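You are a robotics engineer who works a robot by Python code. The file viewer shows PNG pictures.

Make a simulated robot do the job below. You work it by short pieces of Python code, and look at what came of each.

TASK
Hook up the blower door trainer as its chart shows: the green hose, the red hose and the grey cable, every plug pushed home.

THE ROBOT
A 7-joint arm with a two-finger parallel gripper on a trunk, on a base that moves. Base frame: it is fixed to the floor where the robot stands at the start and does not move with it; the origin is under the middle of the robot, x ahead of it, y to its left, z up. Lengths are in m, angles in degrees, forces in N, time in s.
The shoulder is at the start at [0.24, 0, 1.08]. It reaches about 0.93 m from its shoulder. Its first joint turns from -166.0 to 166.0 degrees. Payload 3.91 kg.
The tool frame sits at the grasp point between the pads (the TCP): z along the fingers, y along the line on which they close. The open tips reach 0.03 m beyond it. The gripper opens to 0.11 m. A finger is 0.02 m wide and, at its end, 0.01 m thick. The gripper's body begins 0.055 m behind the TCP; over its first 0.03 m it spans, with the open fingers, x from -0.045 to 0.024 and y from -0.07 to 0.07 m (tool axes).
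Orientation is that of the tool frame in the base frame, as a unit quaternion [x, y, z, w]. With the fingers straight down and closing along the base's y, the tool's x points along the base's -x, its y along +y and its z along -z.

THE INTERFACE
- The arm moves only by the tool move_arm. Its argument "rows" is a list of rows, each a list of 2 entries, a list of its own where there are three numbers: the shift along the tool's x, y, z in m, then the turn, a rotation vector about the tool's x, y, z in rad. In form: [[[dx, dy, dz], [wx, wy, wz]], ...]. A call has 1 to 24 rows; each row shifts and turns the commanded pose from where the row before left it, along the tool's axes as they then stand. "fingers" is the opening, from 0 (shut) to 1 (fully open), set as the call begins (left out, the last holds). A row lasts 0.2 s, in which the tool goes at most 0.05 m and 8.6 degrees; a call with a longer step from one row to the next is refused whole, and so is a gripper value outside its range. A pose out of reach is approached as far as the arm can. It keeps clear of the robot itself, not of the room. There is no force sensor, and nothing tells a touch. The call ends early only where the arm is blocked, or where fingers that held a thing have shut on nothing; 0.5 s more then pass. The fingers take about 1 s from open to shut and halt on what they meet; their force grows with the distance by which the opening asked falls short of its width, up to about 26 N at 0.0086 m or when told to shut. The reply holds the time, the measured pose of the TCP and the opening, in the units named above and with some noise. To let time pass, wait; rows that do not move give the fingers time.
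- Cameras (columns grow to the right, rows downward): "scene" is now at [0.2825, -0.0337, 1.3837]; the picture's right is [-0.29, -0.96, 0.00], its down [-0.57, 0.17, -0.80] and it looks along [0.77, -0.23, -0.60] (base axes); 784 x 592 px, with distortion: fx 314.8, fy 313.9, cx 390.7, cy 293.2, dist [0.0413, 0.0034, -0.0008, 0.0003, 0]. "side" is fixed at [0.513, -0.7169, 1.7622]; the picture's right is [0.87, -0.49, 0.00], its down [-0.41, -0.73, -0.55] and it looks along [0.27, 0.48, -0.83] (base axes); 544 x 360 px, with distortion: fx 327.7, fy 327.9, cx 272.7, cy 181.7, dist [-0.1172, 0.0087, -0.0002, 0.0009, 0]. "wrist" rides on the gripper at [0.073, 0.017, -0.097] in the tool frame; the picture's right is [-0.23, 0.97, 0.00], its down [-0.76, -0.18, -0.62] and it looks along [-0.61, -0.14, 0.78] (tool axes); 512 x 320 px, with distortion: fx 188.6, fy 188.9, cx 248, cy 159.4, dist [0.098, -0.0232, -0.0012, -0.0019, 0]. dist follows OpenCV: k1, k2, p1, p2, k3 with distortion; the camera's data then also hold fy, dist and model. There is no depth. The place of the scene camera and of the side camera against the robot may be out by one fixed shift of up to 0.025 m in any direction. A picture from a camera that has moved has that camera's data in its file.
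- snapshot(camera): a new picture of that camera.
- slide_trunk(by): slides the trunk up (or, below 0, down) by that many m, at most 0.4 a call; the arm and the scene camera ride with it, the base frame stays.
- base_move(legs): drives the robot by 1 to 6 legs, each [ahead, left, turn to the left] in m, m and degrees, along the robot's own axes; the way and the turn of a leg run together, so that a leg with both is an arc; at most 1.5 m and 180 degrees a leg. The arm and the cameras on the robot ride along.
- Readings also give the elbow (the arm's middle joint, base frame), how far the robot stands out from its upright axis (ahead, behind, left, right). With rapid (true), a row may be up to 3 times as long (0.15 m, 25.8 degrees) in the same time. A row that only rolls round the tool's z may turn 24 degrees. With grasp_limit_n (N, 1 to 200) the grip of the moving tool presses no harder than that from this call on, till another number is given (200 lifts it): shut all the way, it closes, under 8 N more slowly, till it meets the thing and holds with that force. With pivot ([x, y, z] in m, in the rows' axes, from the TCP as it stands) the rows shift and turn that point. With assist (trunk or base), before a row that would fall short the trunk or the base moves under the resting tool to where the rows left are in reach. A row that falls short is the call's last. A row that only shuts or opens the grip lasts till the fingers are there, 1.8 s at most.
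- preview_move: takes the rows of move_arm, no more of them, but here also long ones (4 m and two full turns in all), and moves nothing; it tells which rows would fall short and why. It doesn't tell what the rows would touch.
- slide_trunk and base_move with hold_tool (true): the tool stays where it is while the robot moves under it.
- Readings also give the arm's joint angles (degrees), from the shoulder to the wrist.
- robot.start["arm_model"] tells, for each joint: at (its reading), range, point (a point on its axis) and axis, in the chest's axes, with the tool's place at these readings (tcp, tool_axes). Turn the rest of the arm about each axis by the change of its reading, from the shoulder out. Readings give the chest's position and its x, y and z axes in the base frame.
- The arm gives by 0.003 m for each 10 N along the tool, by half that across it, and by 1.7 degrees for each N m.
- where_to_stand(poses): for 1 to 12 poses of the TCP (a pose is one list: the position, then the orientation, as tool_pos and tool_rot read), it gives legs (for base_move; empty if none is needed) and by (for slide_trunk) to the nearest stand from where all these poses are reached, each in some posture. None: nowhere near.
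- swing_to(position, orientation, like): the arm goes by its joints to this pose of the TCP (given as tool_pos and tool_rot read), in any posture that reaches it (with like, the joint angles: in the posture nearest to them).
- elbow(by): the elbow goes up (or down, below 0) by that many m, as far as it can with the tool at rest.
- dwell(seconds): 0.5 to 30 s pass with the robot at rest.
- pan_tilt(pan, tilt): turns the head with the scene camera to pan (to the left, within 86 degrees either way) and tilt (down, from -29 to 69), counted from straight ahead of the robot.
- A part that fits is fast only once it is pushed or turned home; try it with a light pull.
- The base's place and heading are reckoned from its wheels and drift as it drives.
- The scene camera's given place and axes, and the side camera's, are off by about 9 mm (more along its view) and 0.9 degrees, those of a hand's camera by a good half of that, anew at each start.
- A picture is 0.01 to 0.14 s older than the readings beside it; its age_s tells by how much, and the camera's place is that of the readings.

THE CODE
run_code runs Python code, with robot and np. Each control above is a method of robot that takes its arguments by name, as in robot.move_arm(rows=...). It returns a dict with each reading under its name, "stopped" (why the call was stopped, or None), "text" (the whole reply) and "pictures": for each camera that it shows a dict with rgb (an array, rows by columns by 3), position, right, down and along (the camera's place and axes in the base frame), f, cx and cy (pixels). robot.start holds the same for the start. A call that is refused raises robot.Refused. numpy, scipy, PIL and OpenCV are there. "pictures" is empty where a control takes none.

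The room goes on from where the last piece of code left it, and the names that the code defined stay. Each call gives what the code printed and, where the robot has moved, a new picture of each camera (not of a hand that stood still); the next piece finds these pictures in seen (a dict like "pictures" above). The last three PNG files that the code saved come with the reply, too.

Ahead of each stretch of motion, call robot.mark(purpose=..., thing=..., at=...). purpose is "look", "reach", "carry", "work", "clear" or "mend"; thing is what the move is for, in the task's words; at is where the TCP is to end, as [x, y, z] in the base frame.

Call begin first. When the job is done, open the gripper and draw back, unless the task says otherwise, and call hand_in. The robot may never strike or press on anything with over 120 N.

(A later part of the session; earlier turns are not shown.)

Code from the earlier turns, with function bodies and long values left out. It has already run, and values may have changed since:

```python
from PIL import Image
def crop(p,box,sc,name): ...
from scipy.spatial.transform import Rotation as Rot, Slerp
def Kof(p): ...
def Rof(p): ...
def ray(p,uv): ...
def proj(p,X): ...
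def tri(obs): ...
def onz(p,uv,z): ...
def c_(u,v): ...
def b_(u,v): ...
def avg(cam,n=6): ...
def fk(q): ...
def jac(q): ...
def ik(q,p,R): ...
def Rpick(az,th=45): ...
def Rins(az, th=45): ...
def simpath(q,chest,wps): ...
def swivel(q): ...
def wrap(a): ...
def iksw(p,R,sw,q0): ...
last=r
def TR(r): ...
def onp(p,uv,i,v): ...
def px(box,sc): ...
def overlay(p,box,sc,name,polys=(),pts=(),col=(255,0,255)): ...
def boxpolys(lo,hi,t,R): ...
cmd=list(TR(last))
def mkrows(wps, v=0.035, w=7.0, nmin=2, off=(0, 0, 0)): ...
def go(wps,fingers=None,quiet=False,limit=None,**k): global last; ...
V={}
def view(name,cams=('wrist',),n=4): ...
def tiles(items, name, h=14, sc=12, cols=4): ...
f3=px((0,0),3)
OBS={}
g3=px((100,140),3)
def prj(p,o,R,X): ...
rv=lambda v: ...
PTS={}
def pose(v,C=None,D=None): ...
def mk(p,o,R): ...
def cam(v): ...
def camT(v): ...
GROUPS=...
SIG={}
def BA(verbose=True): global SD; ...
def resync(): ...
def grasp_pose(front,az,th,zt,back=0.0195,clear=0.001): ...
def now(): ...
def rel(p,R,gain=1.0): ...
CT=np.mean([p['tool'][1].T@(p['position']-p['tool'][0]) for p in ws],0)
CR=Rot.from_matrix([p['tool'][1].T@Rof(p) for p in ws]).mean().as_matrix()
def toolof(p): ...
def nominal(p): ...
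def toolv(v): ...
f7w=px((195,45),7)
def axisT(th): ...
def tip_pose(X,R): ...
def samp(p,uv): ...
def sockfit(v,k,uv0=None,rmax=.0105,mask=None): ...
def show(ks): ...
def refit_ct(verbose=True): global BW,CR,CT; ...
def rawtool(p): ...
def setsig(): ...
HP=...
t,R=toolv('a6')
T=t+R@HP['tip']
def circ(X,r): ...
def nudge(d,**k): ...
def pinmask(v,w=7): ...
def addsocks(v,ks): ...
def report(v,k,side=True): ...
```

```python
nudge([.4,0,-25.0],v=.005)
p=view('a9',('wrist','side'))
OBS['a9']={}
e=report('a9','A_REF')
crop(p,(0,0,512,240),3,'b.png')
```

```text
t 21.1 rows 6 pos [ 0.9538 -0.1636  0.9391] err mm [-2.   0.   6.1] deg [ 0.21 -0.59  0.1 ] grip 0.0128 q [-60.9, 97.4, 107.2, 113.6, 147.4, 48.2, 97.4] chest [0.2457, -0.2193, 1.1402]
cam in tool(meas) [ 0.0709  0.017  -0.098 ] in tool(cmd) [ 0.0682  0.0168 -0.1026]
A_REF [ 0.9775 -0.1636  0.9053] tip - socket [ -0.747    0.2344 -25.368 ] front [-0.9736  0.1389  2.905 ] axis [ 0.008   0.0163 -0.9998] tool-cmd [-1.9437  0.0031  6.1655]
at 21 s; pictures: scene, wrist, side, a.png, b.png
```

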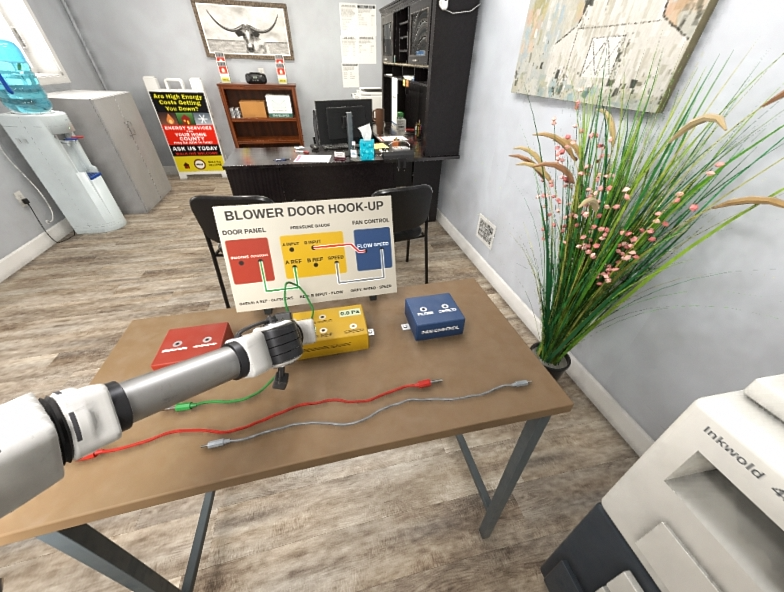

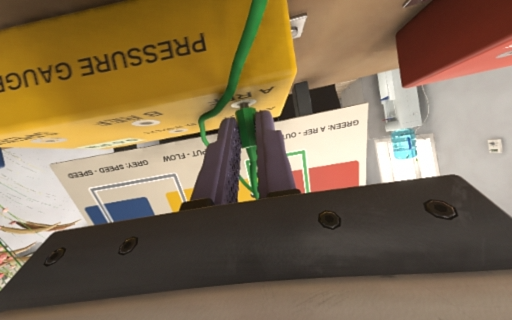

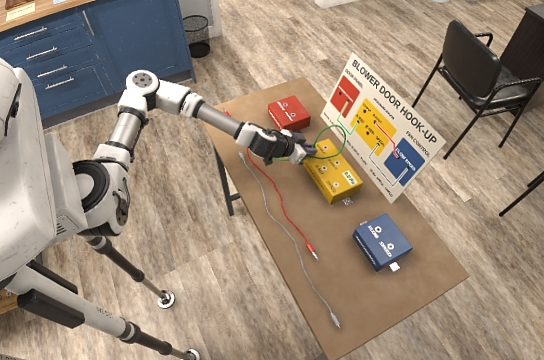

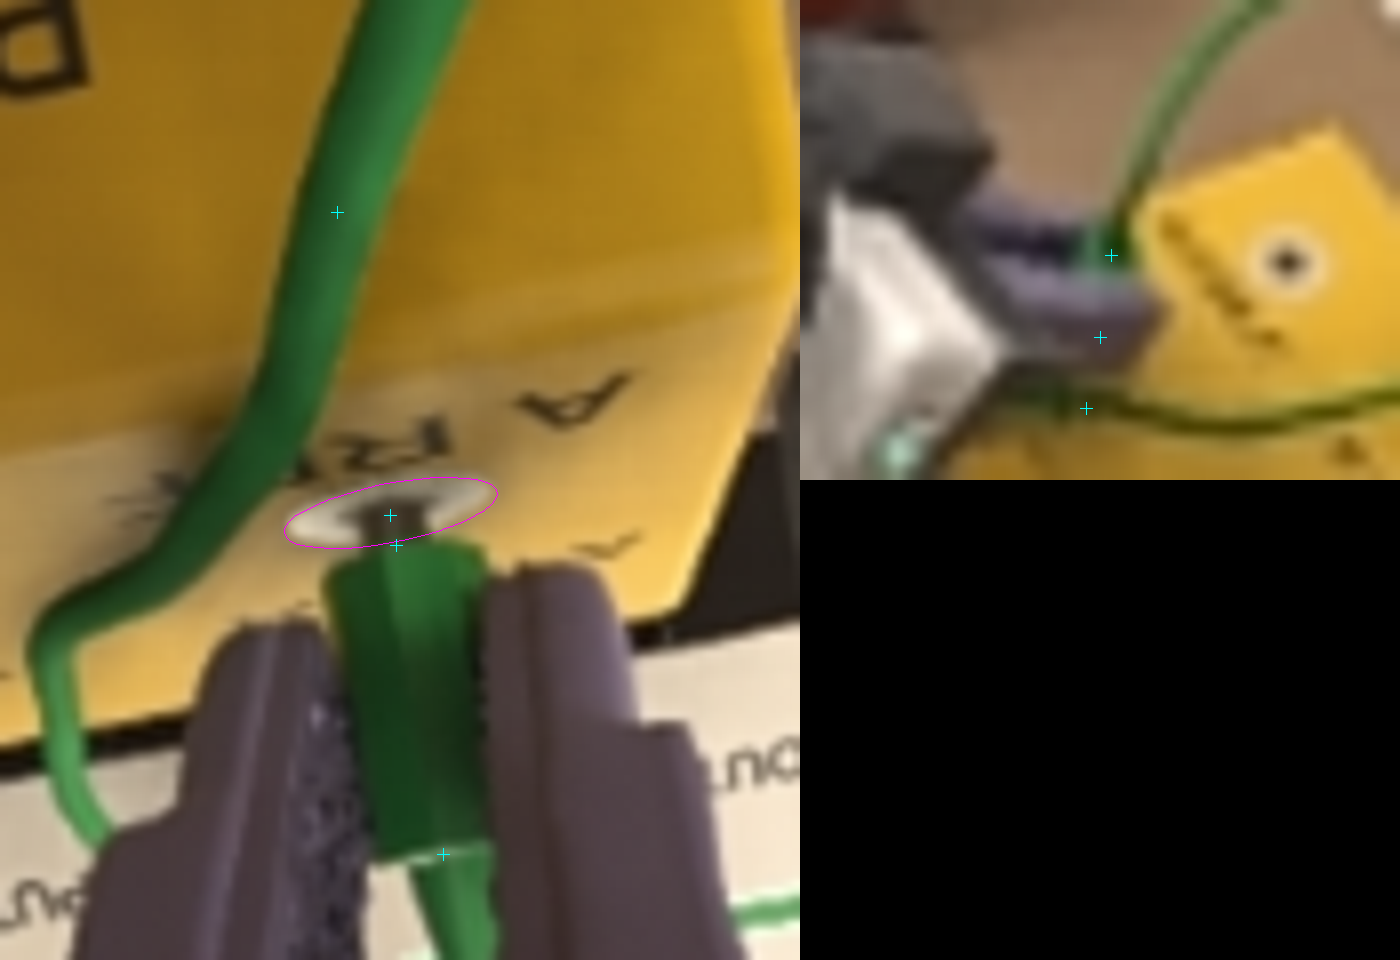

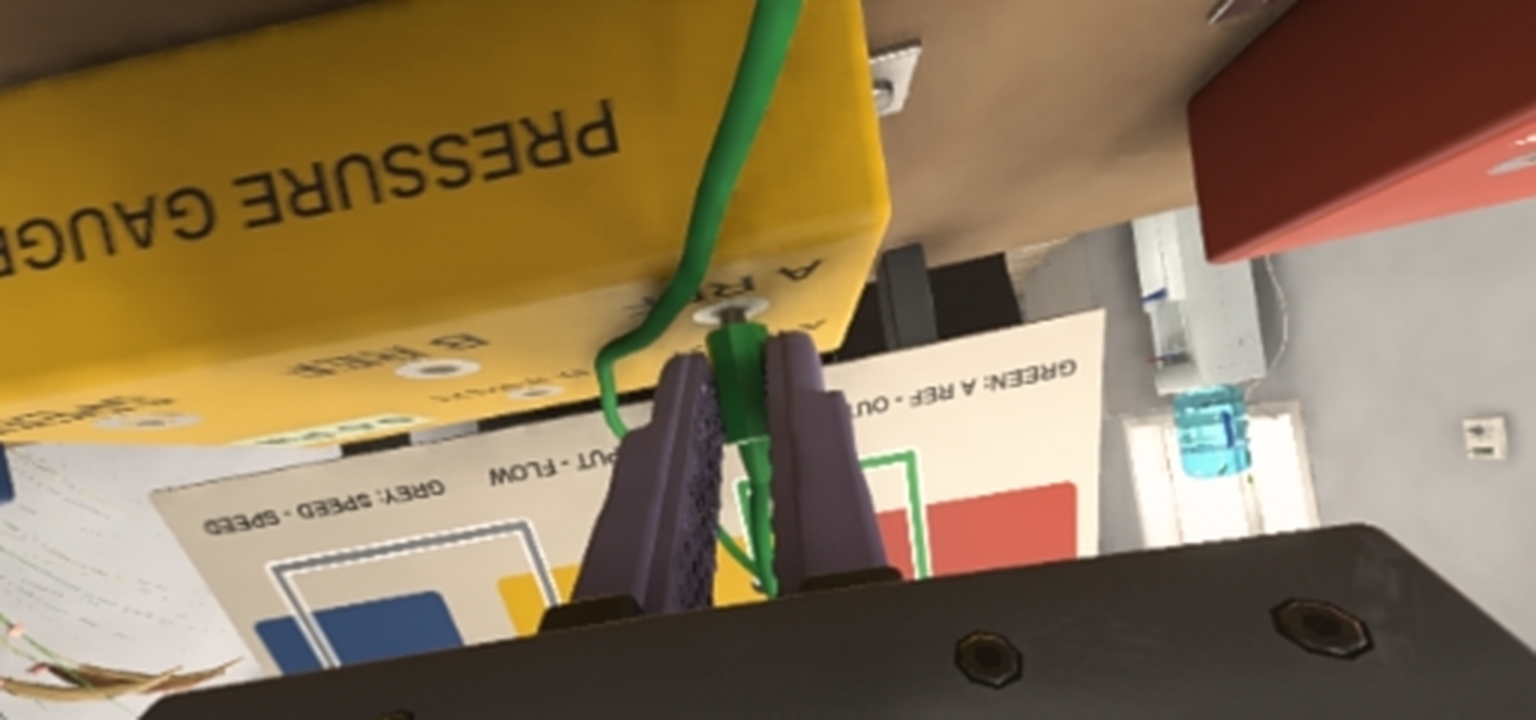

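```python
addsocks('a9',['SPEED','B_REF','B_IN']);BA(False);report('a9','A_REF')
nudge([1.2,0,-2.5],nmin=2)
p=view('a10',('wrist','side'))
addsocks('a10',['SPEED','B_REF','B_IN']);BA(False)
print(OBS['a9'],OBS['a10'])
e=report('a10','A_REF')
def strip(vs,box=(222,92,272,160),sc=10,name='b.png'):
    ims=[overlay(V[v],box,sc,None) for v in vs];o=Image.new('RGB',(sum(i.width for i in ims),ims[0].height))
    for j,i in enumerate(ims):o.paste(i,(j*i.width,0))
    o.save(name)
strip(['a8','a9','a10'])
```

```text
A_REF [ 0.9776 -0.1636  0.9053] tip - socket [ -0.6652   0.0525 -25.17  ] front [-0.8983 -0.0443  3.1029] axis [ 0.0083  0.0164 -0.9998] tool-cmd [-1.809  -0.126   6.2791]
t 21.8 rows 2 pos [ 0.9552 -0.1646  0.9373] err mm [-1.8 -1.   6.8] deg [ 0.26 -0.49 -0.  ] grip 0.0128 q [-60.7, 97.3, 107.4, 113.4, 147.2, 48.2, 97.5] chest [0.2456, -0.2193, 1.1402]
cam in tool(meas) [ 0.0712  0.0179 -0.0996] in tool(cmd) [ 0.0677  0.0169 -0.1046]
{'SPEED': (np.float64(49.27381754092707), np.float64(140.4345573813288)), 'B_REF': (np.float64(146.06787925794532), np.float64(122.81431076823955)), 'B_IN': (np.float64(178.16565388117533), np.float64(130.59281921156753))} {'SPEED': (np.float64(49.68043982894213), np.float64(142.75289134868956)), 'B_REF': (np.float64(146.37644254872686), np.float64(125.29946232721389)), 'B_IN': (np.float64(178.74644538376145), np.float64(132.70336190000043))}
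A_REF [ 0.9775 -0.1636  0.9053] tip - socket [ -0.2437  -0.1869 -27.034 ] front [-0.402  -0.2922  1.2394] axis [ 0.0056  0.0167 -0.9998] tool-cmd [-2.4674 -0.3747  7.0231]
at 22 s; pictures: scene, wrist, side, a.png, b.png
```

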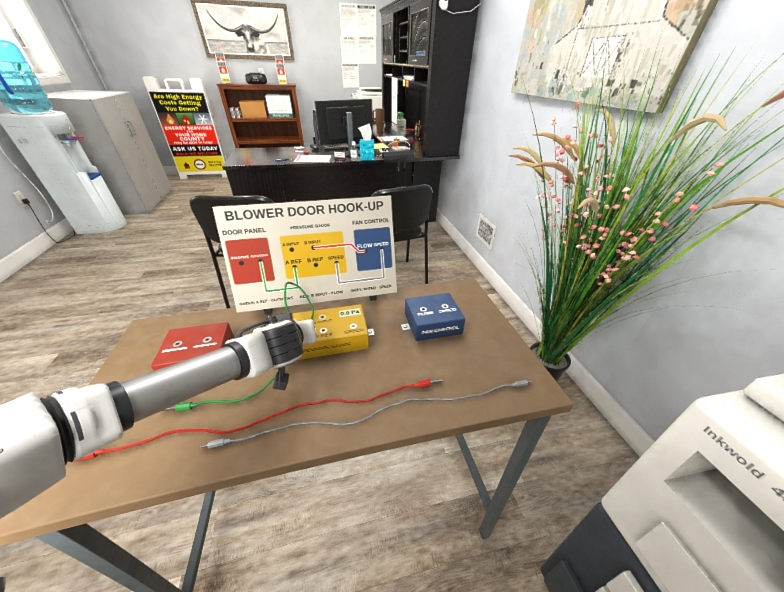

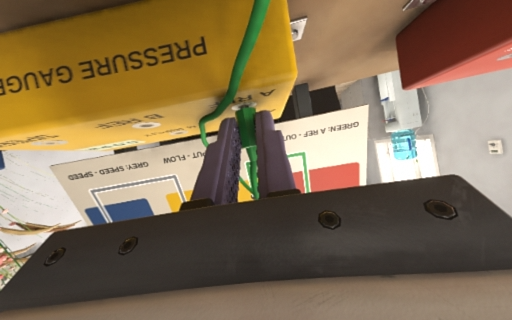

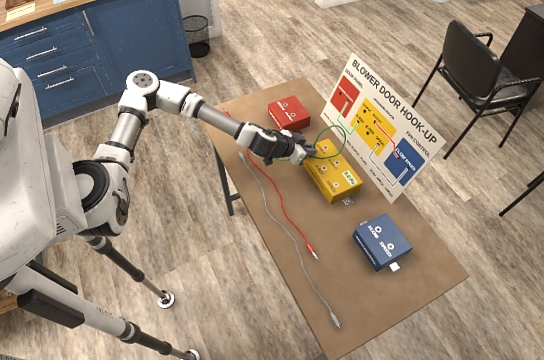

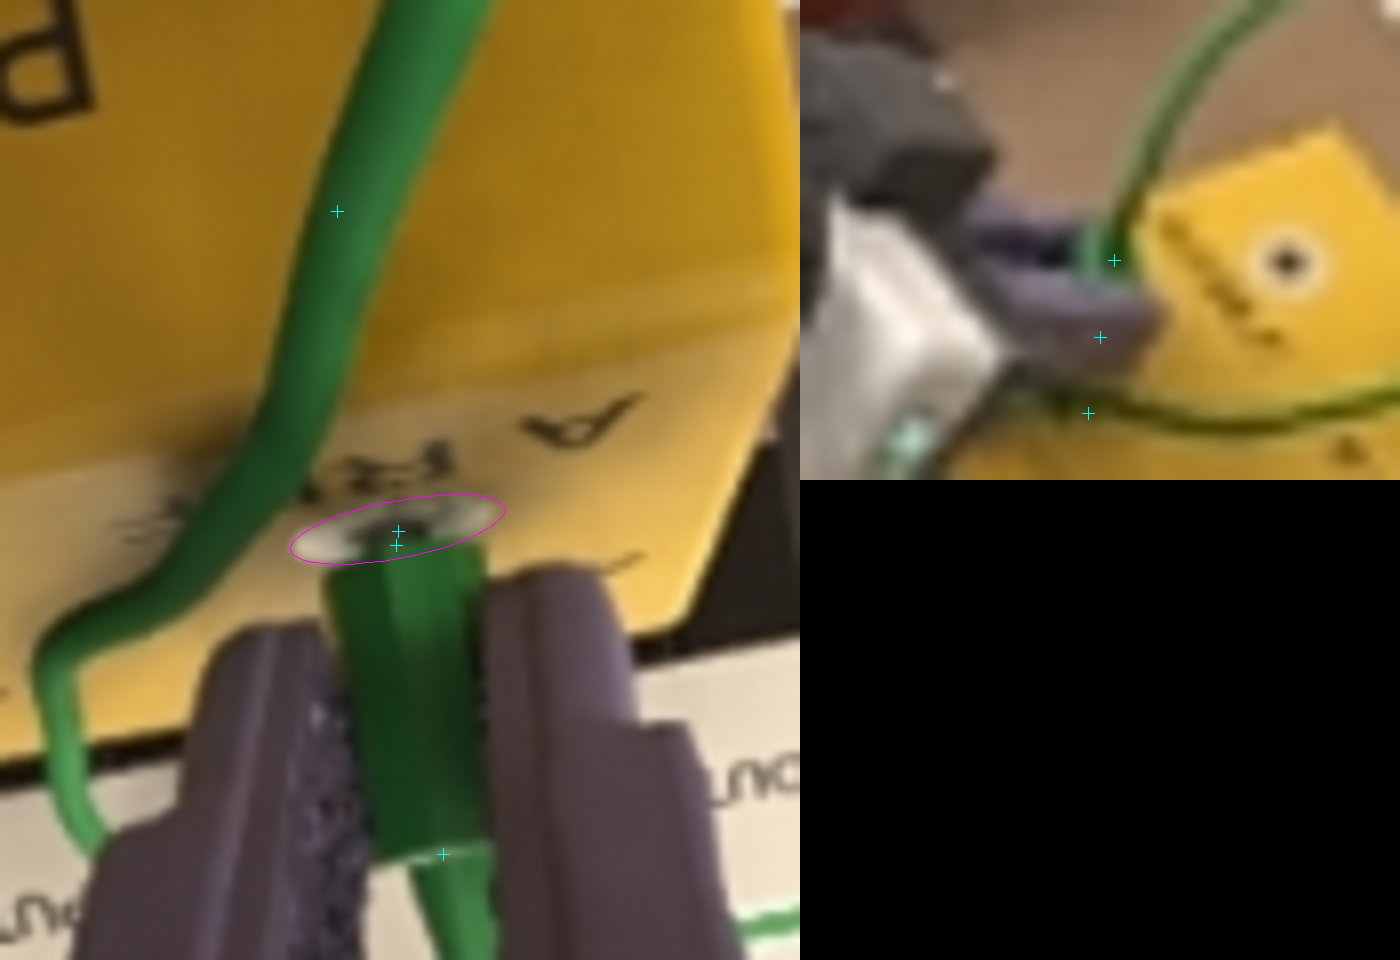

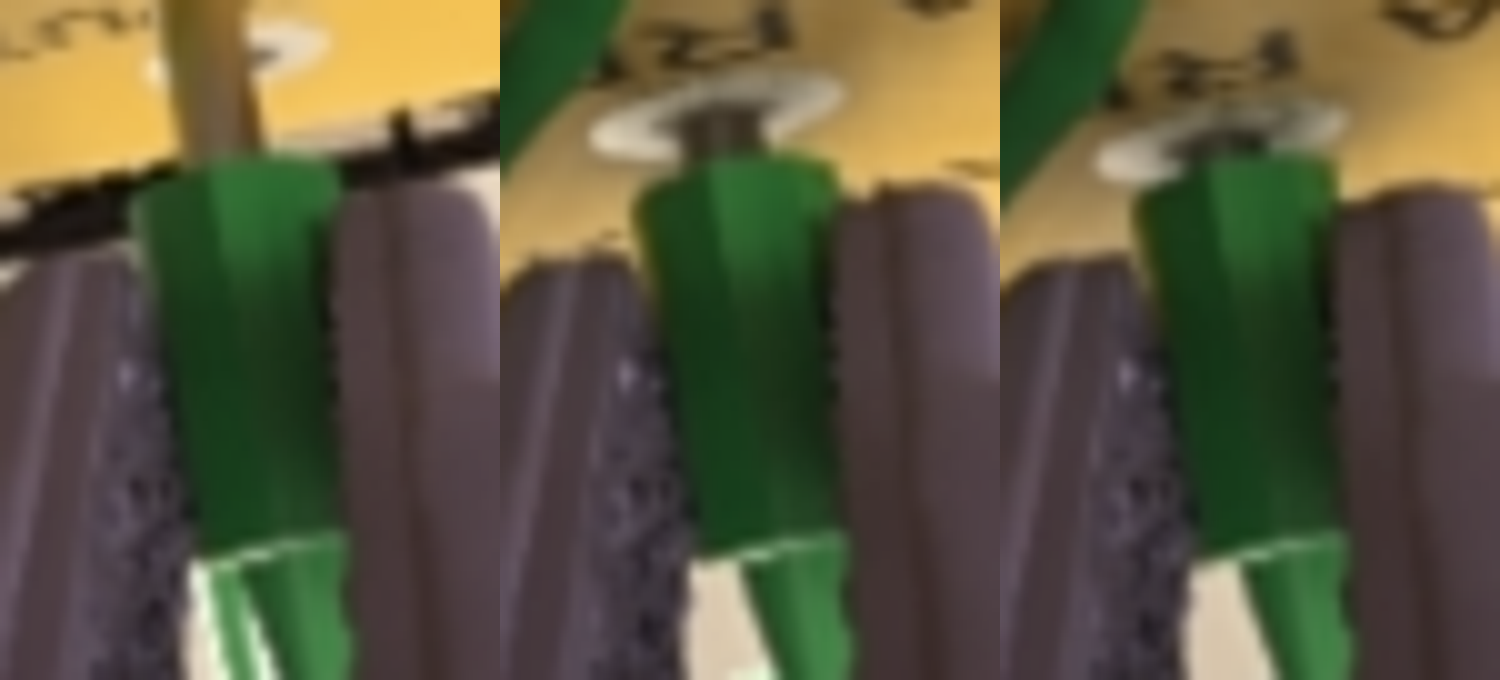

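```python
nudge([.8,0,-4.0],nmin=2)
p=view('a11',('wrist','side'))
addsocks('a11',['SPEED','B_REF','B_IN']);BA(False)
e=report('a11','A_REF')
strip(['a9','a10','a11'])
```

```text
t 22.5 rows 2 pos [ 0.9543 -0.1638  0.9359] err mm [-3.5 -0.2  9.4] deg [ 0.26 -0.49 -0.  ] grip 0.0128 q [-60.5, 96.9, 107.6, 113.2, 147.8, 48.4, 97.3] chest [0.2456, -0.2184, 1.1408]
cam in tool(meas) [ 0.0735  0.0169 -0.0978] in tool(cmd) [ 0.0689  0.0167 -0.1057]
A_REF [ 0.9775 -0.1635  0.9054] tip - socket [ -0.5653   0.1255 -30.0709] front [-0.7307 -0.0103 -1.7977] axis [ 0.0059  0.0177 -0.9998] tool-cmd [-3.6858 -0.1206  8.0397]
at 23 s; pictures: scene, wrist, side, a.png, b.png
```

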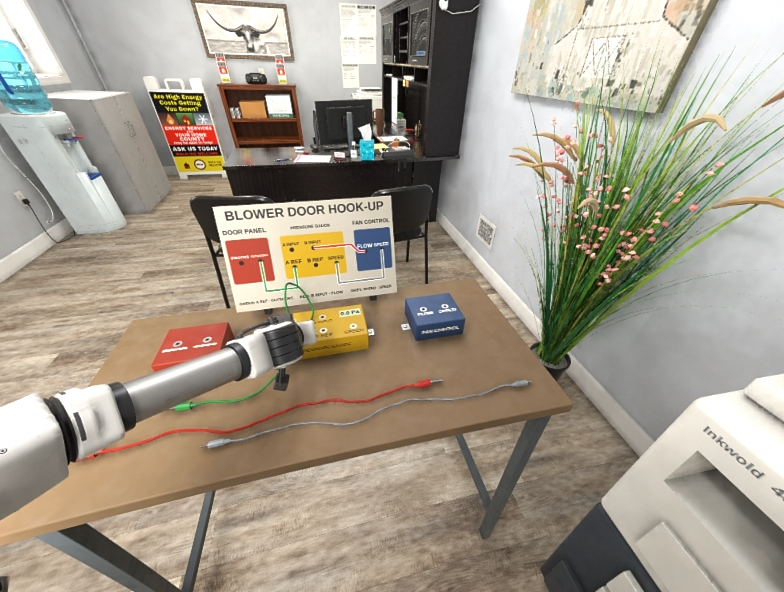

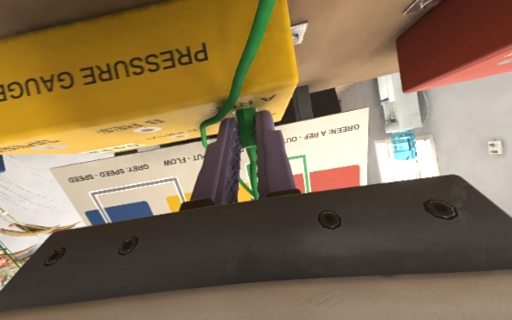

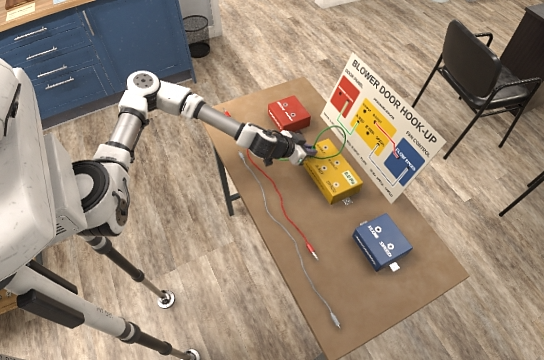

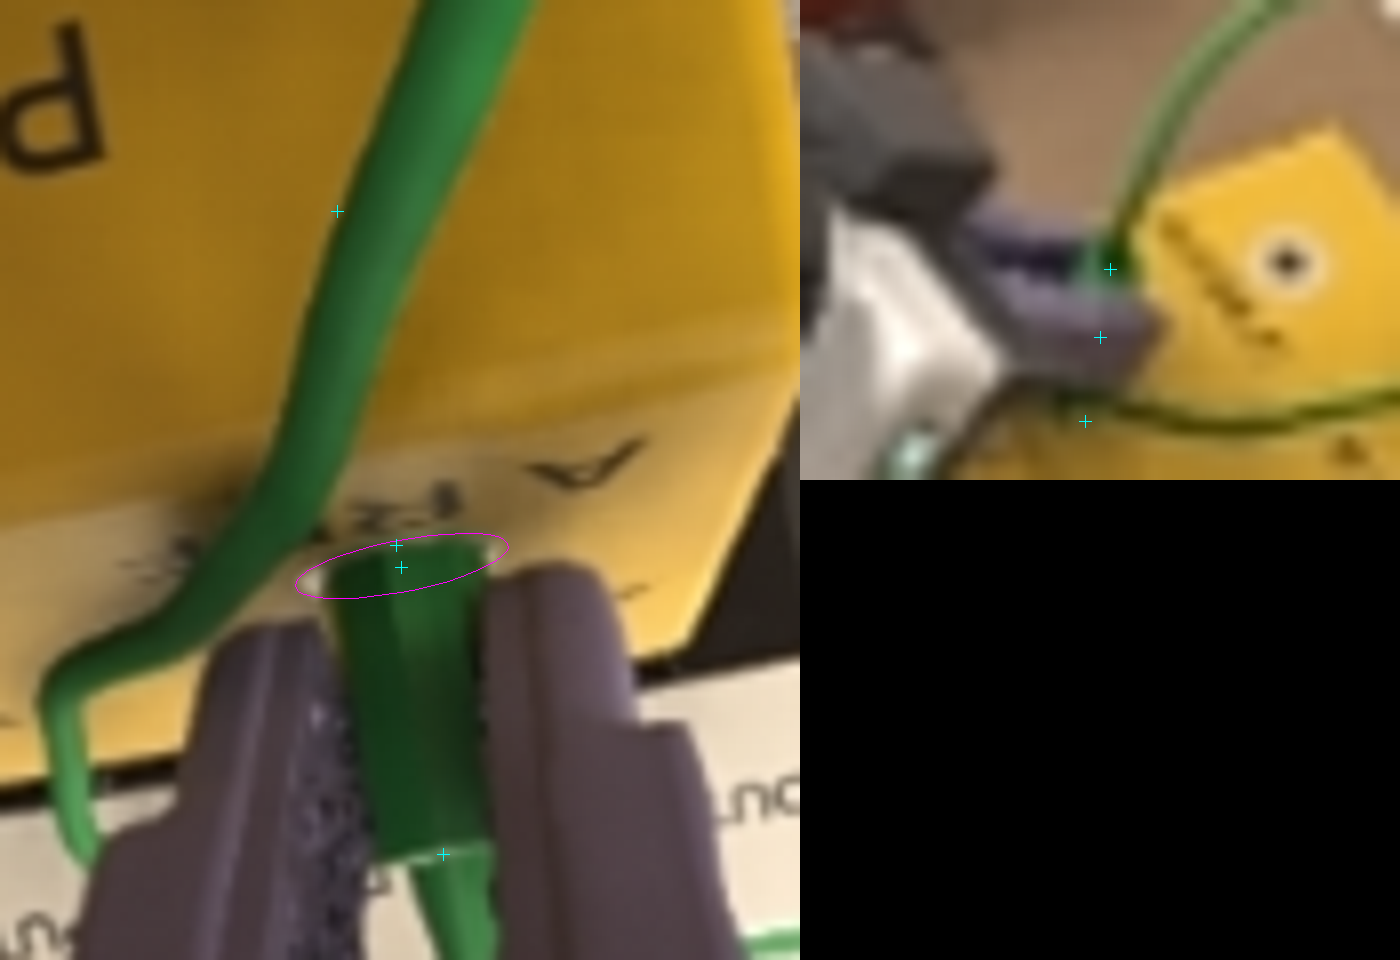

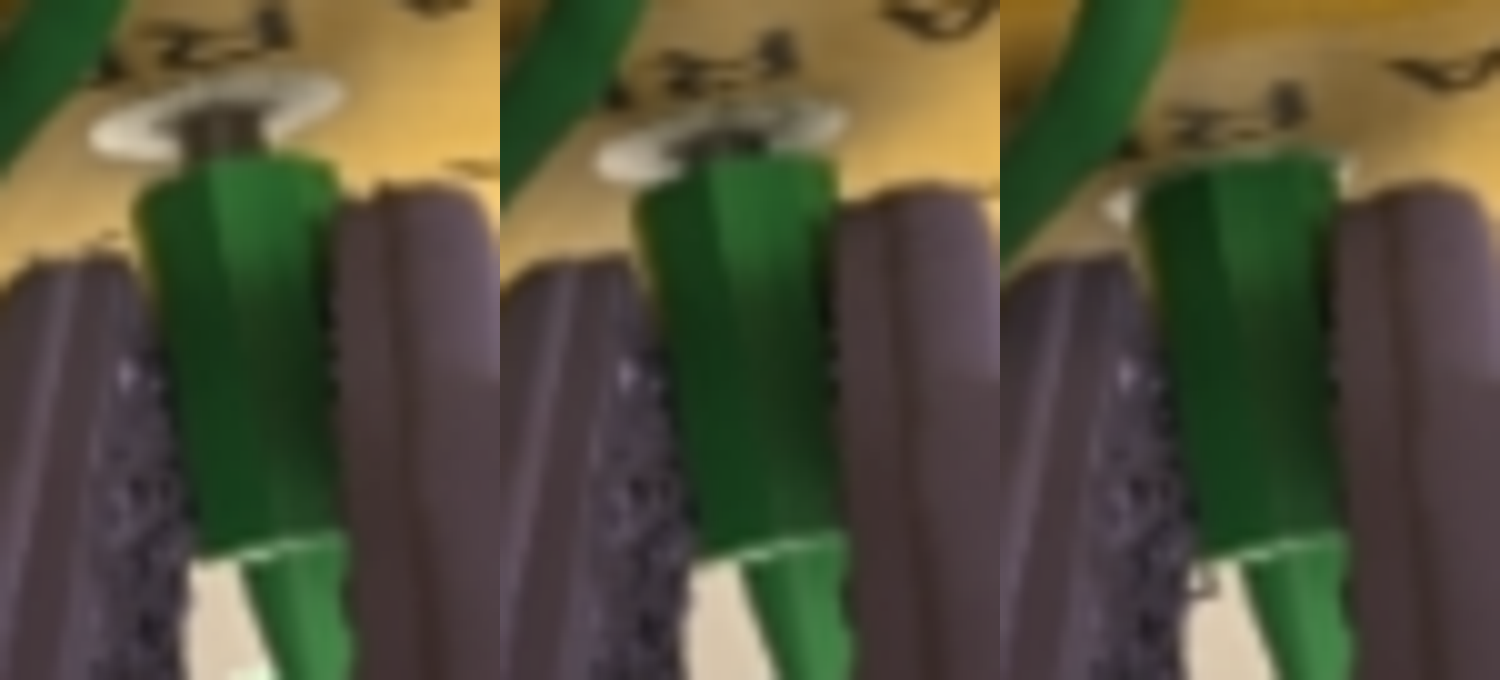

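```python
nudge([.3,0,-1.5],nmin=1)
p=view('a12',('wrist',))
addsocks('a12',['SPEED','B_REF','B_IN'])
robot.mark(purpose='work',thing='light pull on the green plug in A REF',at=toolv('a11')[0].round(4).tolist())
nudge([-3.0,0,10.0],nmin=2)
p=view('a13',('wrist',))
addsocks('a13',['SPEED','B_REF','B_IN']);BA(False)
e=report('a12','A_REF');e=report('a13','A_REF')
strip(['a11','a12','a13'])
```

```text
t 22.9 rows 1 pos [ 0.9543 -0.1638  0.9358] err mm [-3.8 -0.2 10.8] deg [ 0.26 -0.39 -0.  ] grip 0.0128 q [-60.5, 96.8, 107.6, 113.2, 148.0, 48.4, 97.2] chest [0.2454, -0.2185, 1.1409]
cam in tool(meas) [ 0.0733  0.0163 -0.0974] in tool(cmd) [ 0.0676  0.0161 -0.1065]
t 23.5 rows 2 pos [ 0.9546 -0.1637  0.936 ] err mm [-0.5 -0.1  1. ] deg [0.21 0.02 0.1 ] grip 0.0128 q [-60.7, 97.3, 107.5, 113.4, 147.1, 48.3, 97.5] chest [0.2469, -0.2199, 1.1397]
cam in tool(meas) [ 0.0728  0.0169 -0.0963] in tool(cmd) [ 0.0723  0.0166 -0.0974]
A_REF [ 0.9774 -0.1635  0.9054] tip - socket [ -0.333    0.0005 -30.149 ] front [-0.4961 -0.1421 -1.8758] axis [ 0.0058  0.018  -0.9998] tool-cmd [-0.7906 -0.2235 -0.4569]
A_REF [ 0.9774 -0.1635  0.9054] tip - socket [ -0.6444   0.024  -30.0235] front [-0.6081 -0.1027 -1.7498] axis [-0.0013  0.0174 -0.9998] tool-cmd [-0.6835 -0.166  -0.1724]
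at 24 s; pictures: scene, wrist, side, a.png, b.png
```

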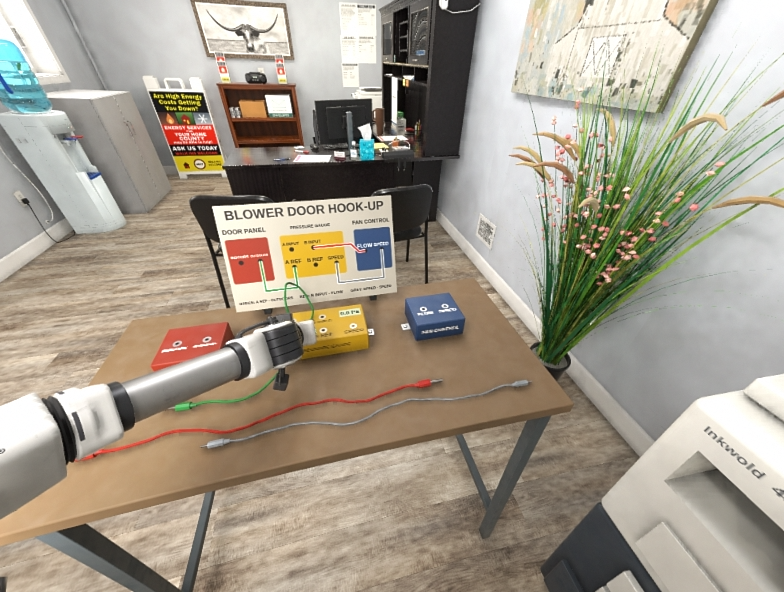

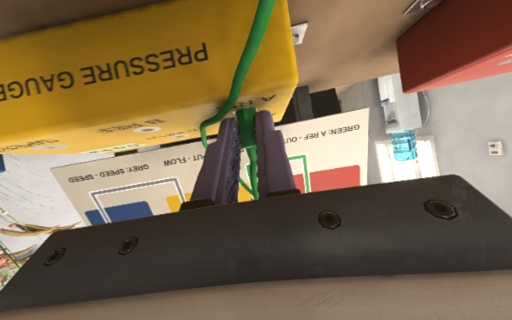

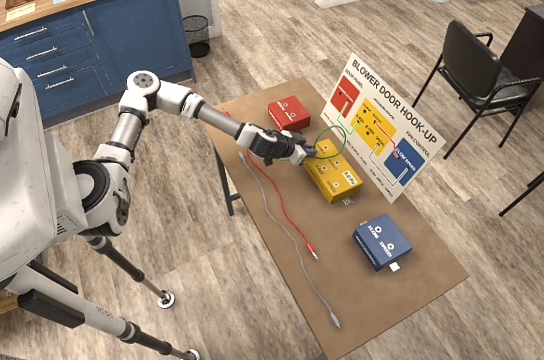

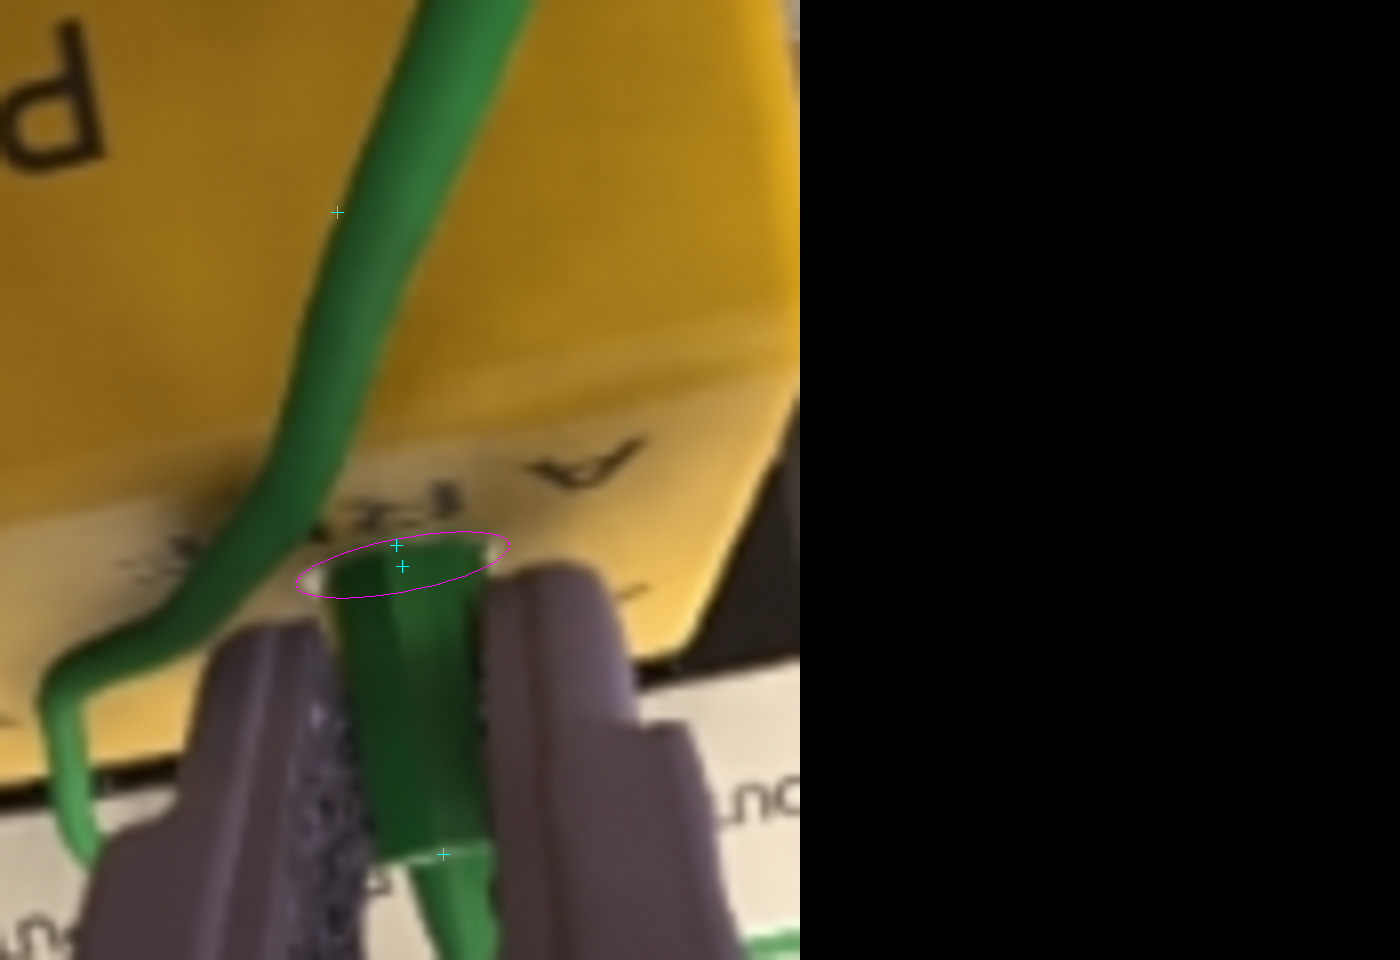

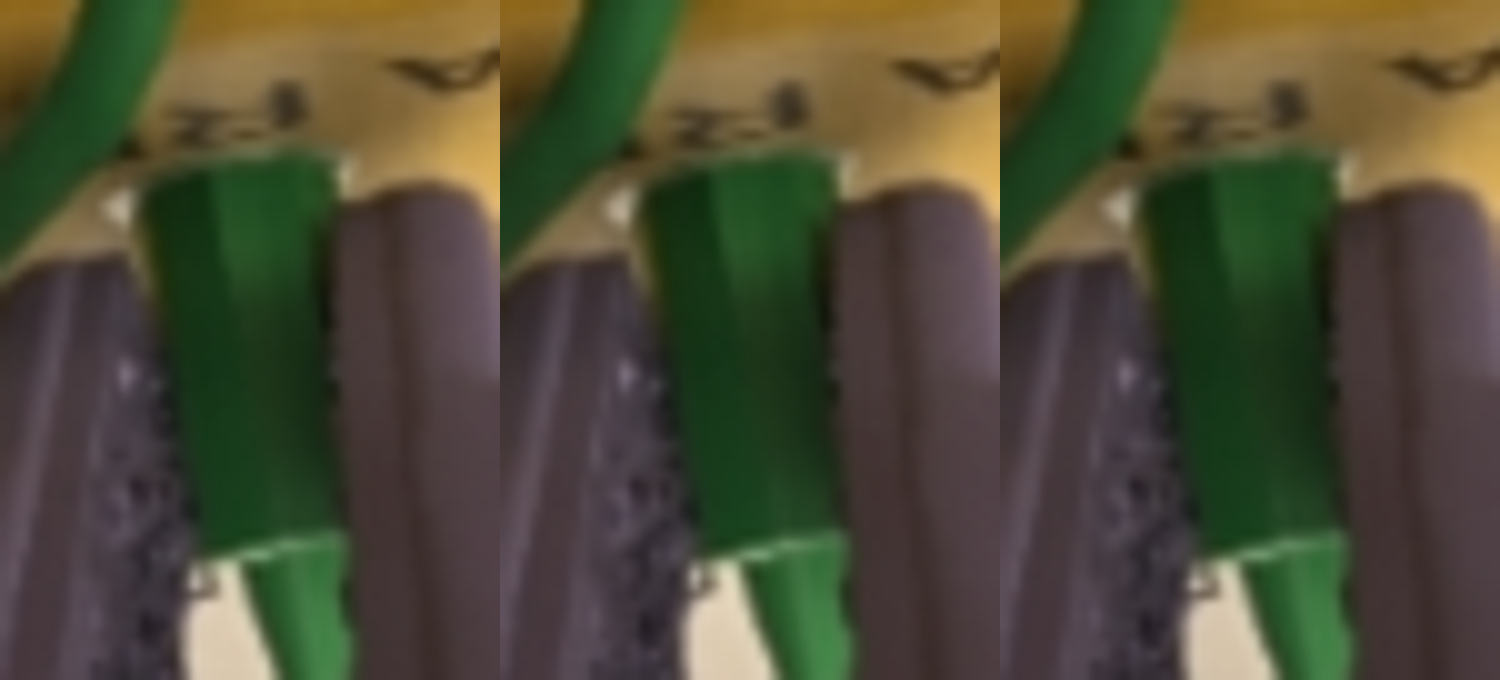

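```python
nudge([-.5,0,1.6],nmin=1)
p=view('a14',('wrist','scene','side'))
addsocks('a14',['SPEED','B_REF','B_IN']);BA(False);e=report('a14','A_REF');show(['A_REF','B_IN','SPEED','OUTDOOR','FLOW','FSPEED','NR','gRtip'])
crop(V['a6_scene'],(40,370,260,480),6,'b.png');crop(V['a14_scene'],(40,370,260,480),6,'c.png')
```

```text
t 23.8 rows 1 pos [ 0.9547 -0.1637  0.9361] err mm [ 0.1 -0.1 -0.5] deg [ 0.15  0.18 -0.05] grip 0.0128 q [-60.6, 97.4, 107.5, 113.3, 146.8, 48.3, 97.6] chest [0.2469, -0.2198, 1.1398]
cam in tool(meas) [ 0.0723  0.0158 -0.0973] in tool(cmd) [ 0.0724  0.0158 -0.0971]
A_REF [ 0.9773 -0.1635  0.9055] tip - socket [ -0.3661  -0.0761 -30.0543] front [-0.229  -0.1873 -1.7808] axis [-0.0048  0.0169 -0.9998] tool-cmd [ 0.2462 -0.2393 -1.6555]
A_REF [ 0.9773 -0.1635  0.9055] [0.7 0.3 0.4]
B_IN [ 1.0236 -0.238   0.9055] [0.7 0.3 0.4]
SPEED [ 0.9703 -0.3074  0.9052] [0.6 0.4 0.4]
OUTDOOR [1.0126 0.0234 0.9057] [1.2 1.  0.6]
FLOW [ 0.9867 -0.4972  0.905 ] [1.2 0.9 0.8]
FSPEED [ 0.9832 -0.5576  0.905 ] [0.8 0.4 0.8]
NR [ 0.6749 -0.7203  0.8482] [0.7 0.8 1. ]
gRtip [ 0.8797 -0.6204  0.8574] [0.4 0.6 1. ]
at 24 s; pictures: scene, wrist, side, a.png, b.png, c.png
```

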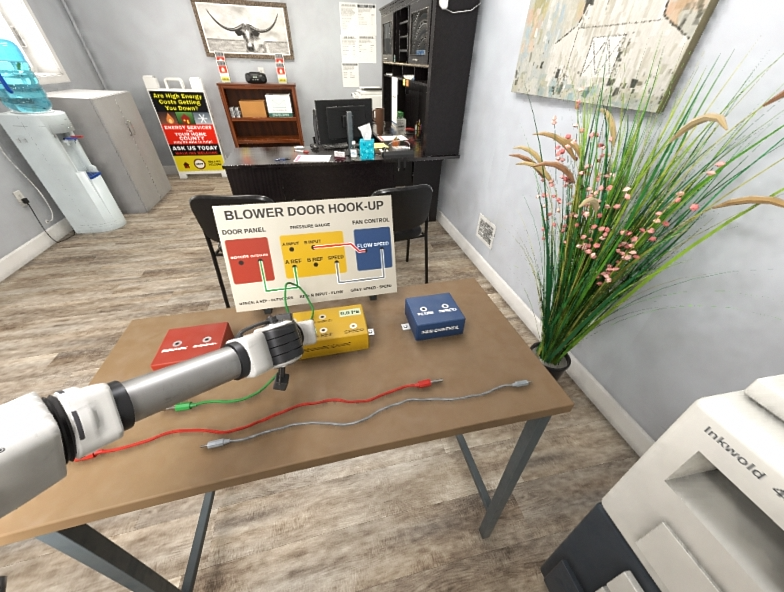

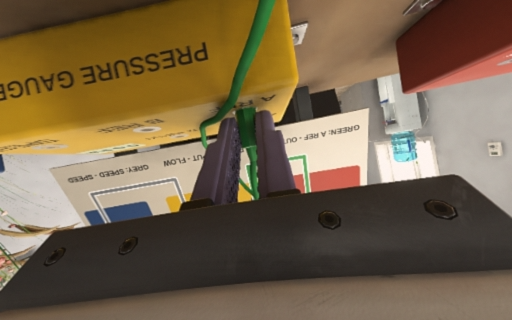

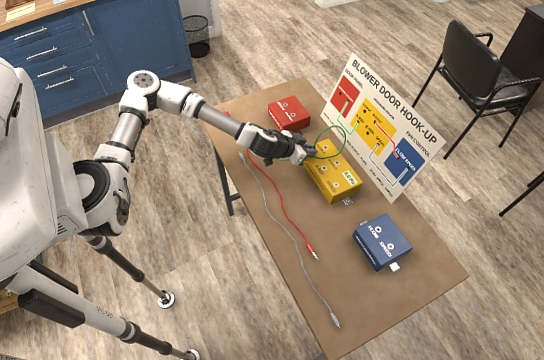

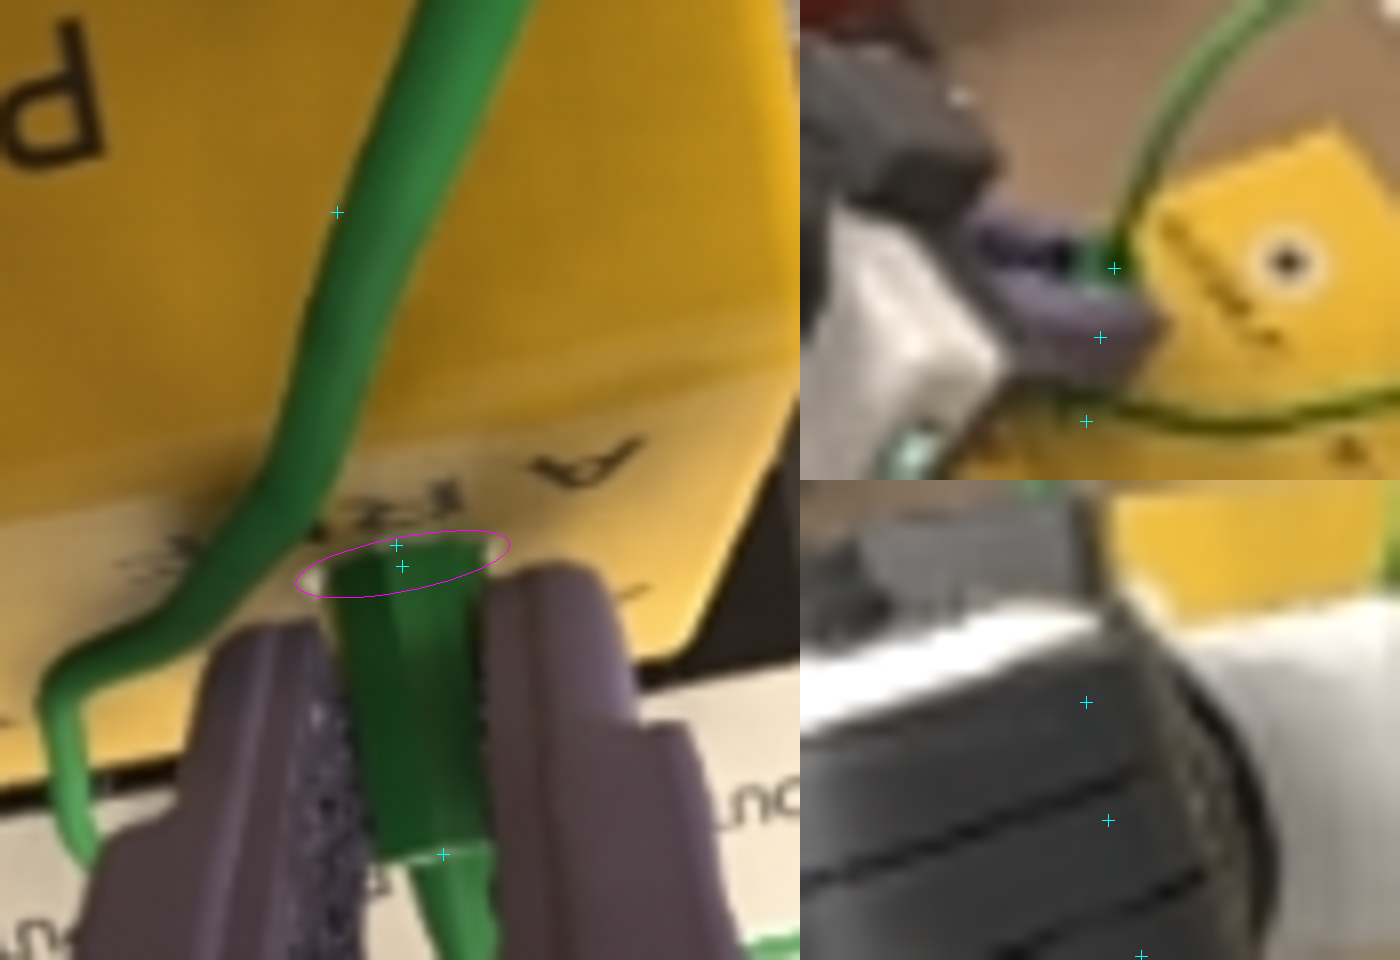

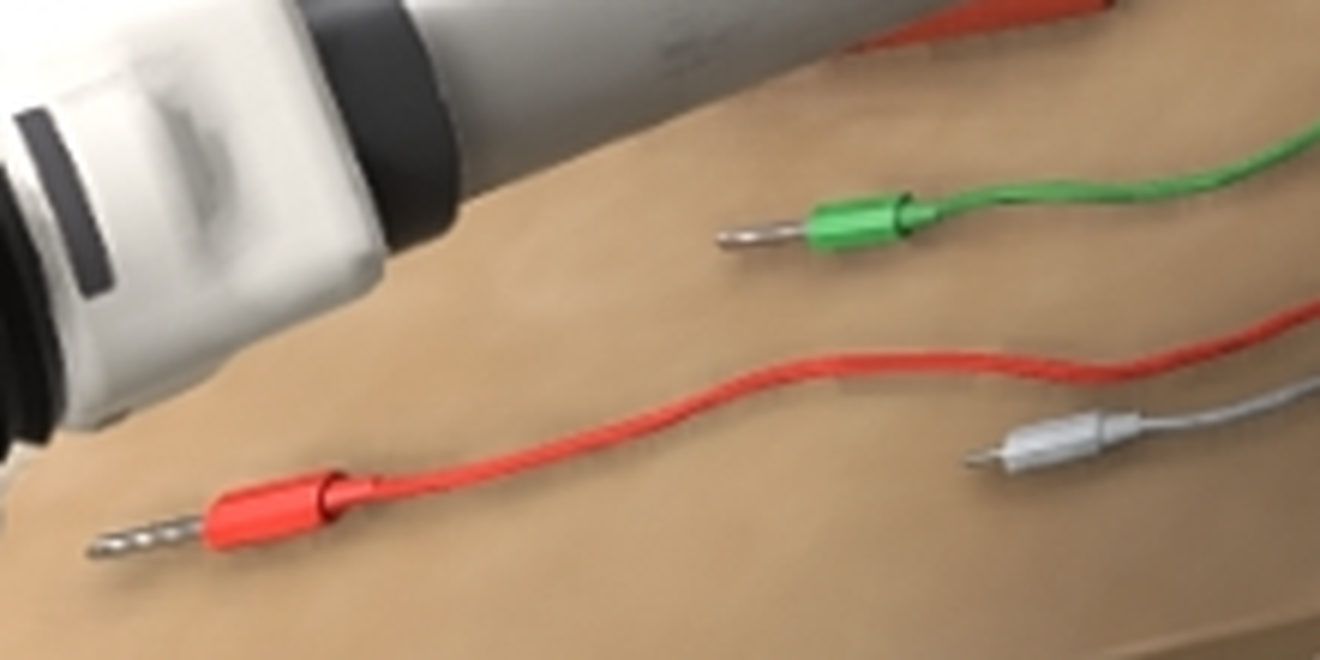

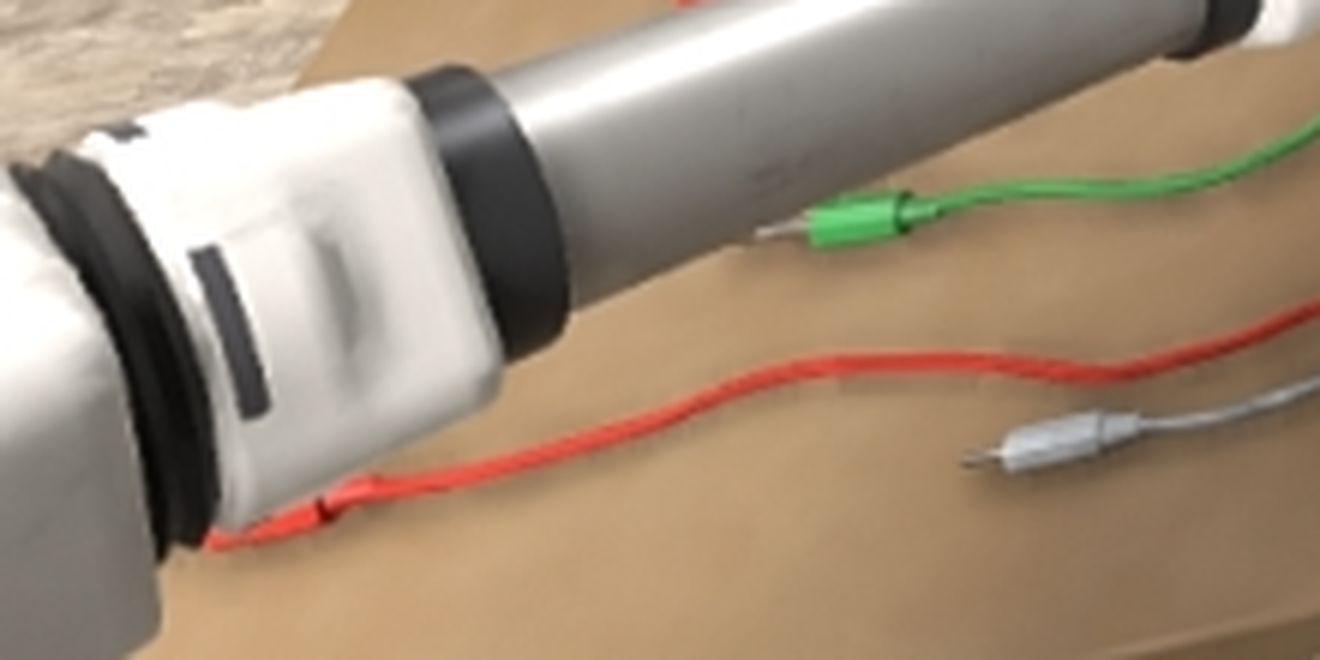

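```python
ZA=.8569;ZT=.8495
f6=px((40,370),6)
def azof(a,b):d=np.array(a)-b;return np.degrees(np.arctan2(d[1],d[0]))
c=cam('a6_scene');gt,gf,gb=[onz(c,f6(*uv),ZA) for uv in[(714,239),(808,229),(903,215)]];print(gt,gf,gb,azof(gt,gb))
print('red box front',[onz(cam('s3'),g3(*uv),.85) for uv in[(181,724),(377,695)]])
chest=np.array(last['chest position'])
def flip(q):return np.r_[q[:4],wrap(q[4]+180),-q[5],wrap(q[6]+180)]
HAND=np.array([[0,0,.03],[.085,.018,-.11],[.024,.07,-.055],[.024,-.07,-.055],[-.024,.07,-.055],[-.024,-.07,-.055]])
def sweep(qa,qb):
    pa,pb=fk(qa)[0],fk(qb)[0]
    for t in np.linspace(0,1,9):
        p,R,P=fk(qa+(qb-qa)*t);H=HAND@R.T+p+chest;s_=np.clip((p-pa)@(pb-pa)/((pb-pa)@(pb-pa)),0,1)
        print('%.2f'%t,(p+chest).round(3),'dev %.3f'%np.linalg.norm(p-pa-s_*(pb-pa)),'zmin %.3f xmax %.3f'%(H[:,2].min(),H[:,0].max()),R[:,2].round(2))
pg,Rg=grasp_pose(gf,azof(gt,gb),43,ZT)
print(swivel(last['joint angles']))
for pr,Rr in [(np.array([.87,-.163,1.06]),Rins(0,37)),(np.array([.87,-.163,1.08]),Rins(-20,30))]:
    qa=iksw(pr-chest,Rr,70,last['joint angles'])[0]
    qb=flip(iksw(pg+[0,0,.13]-chest,Rg,55,[-50,100,100,100,110,90,-140])[0]);print(qa.round(0),qb.round(0));sweep(qa,qb)
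```

```text
[0.8817 0.101  0.8569] [0.8773 0.0731 0.8569] [0.8744 0.0448 0.8569] 82.5242671520044
red box front [array([0.9643, 0.1227, 0.85  ]), array([ 0.9543, -0.0075,  0.85  ])]
73.97049569259917
[-75. 111.  92. 130. 129.  52. 101.] [-58. 117. 113.  99. -77. -86.  58.]
0.00 [ 0.87  -0.163  1.06 ] dev 0.000 zmin 1.042 xmax 0.894 [ 0.8 -0.  -0.6]
0.12 [ 0.856 -0.224  1.033] dev 0.068 zmin 1.012 xmax 0.875 [ 0.63 -0.33 -0.71]
0.25 [ 0.864 -0.271  1.056] dev 0.108 zmin 1.029 xmax 0.881 [ 0.56 -0.59 -0.57]
0.38 [ 0.905 -0.279  1.101] dev 0.128 zmin 1.050 xmax 0.925 [ 0.67 -0.67 -0.33]
0.50 [ 0.963 -0.234  1.136] dev 0.140 zmin 1.083 xmax 0.989 [ 0.86 -0.49 -0.14]
0.62 [ 1.007 -0.149  1.136] dev 0.157 zmin 1.105 xmax 1.037 [ 0.99 -0.12 -0.12]
0.75 [ 1.008 -0.053  1.101] dev 0.152 zmin 1.087 xmax 1.035 [ 0.91  0.31 -0.29]
0.88 [0.958 0.018 1.049] dev 0.092 zmin 1.032 xmax 0.986 [ 0.58  0.61 -0.54]
1.00 [0.873 0.041 1.009] dev 0.000 zmin 0.987 xmax 0.940 [ 0.09  0.68 -0.73]
[-83. 111.  93. 128. 125.  26. 121.] [-58. 117. 113.  99. -77. -86.  58.]
0.00 [ 0.87  -0.163  1.08 ] dev 0.000 zmin 1.061 xmax 0.894 [ 0.81 -0.3  -0.5 ]
0.12 [ 0.872 -0.207  1.085] dev 0.045 zmin 1.053 xmax 0.894 [ 0.72 -0.52 -0.45]
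0.25 [ 0.895 -0.226  1.117] dev 0.078 zmin 1.061 xmax 0.917 [ 0.74 -0.62 -0.27]
0.38 [ 0.937 -0.207  1.153] dev 0.108 zmin 1.083 xmax 0.962 [ 0.84 -0.53 -0.07]
0.50 [ 0.981 -0.151  1.168] dev 0.142 zmin 1.100 xmax 1.010 [ 0.96 -0.26  0.02]
0.62 [ 1.005 -0.075  1.15 ] dev 0.165 zmin 1.107 xmax 1.035 [ 0.99  0.11 -0.06]
0.75 [ 0.995 -0.004  1.105] dev 0.144 zmin 1.095 xmax 1.020 [ 0.85  0.45 -0.27]
0.88 [0.946 0.039 1.05 ] dev 0.082 zmin 1.034 xmax 0.980 [ 0.53  0.66 -0.53]
1.00 [0.873 0.041 1.009] dev 0.000 zmin 0.987 xmax 0.940 [ 0.09  0.68 -0.73]
at 24 s; pictures: none, as the robot has not moved
```

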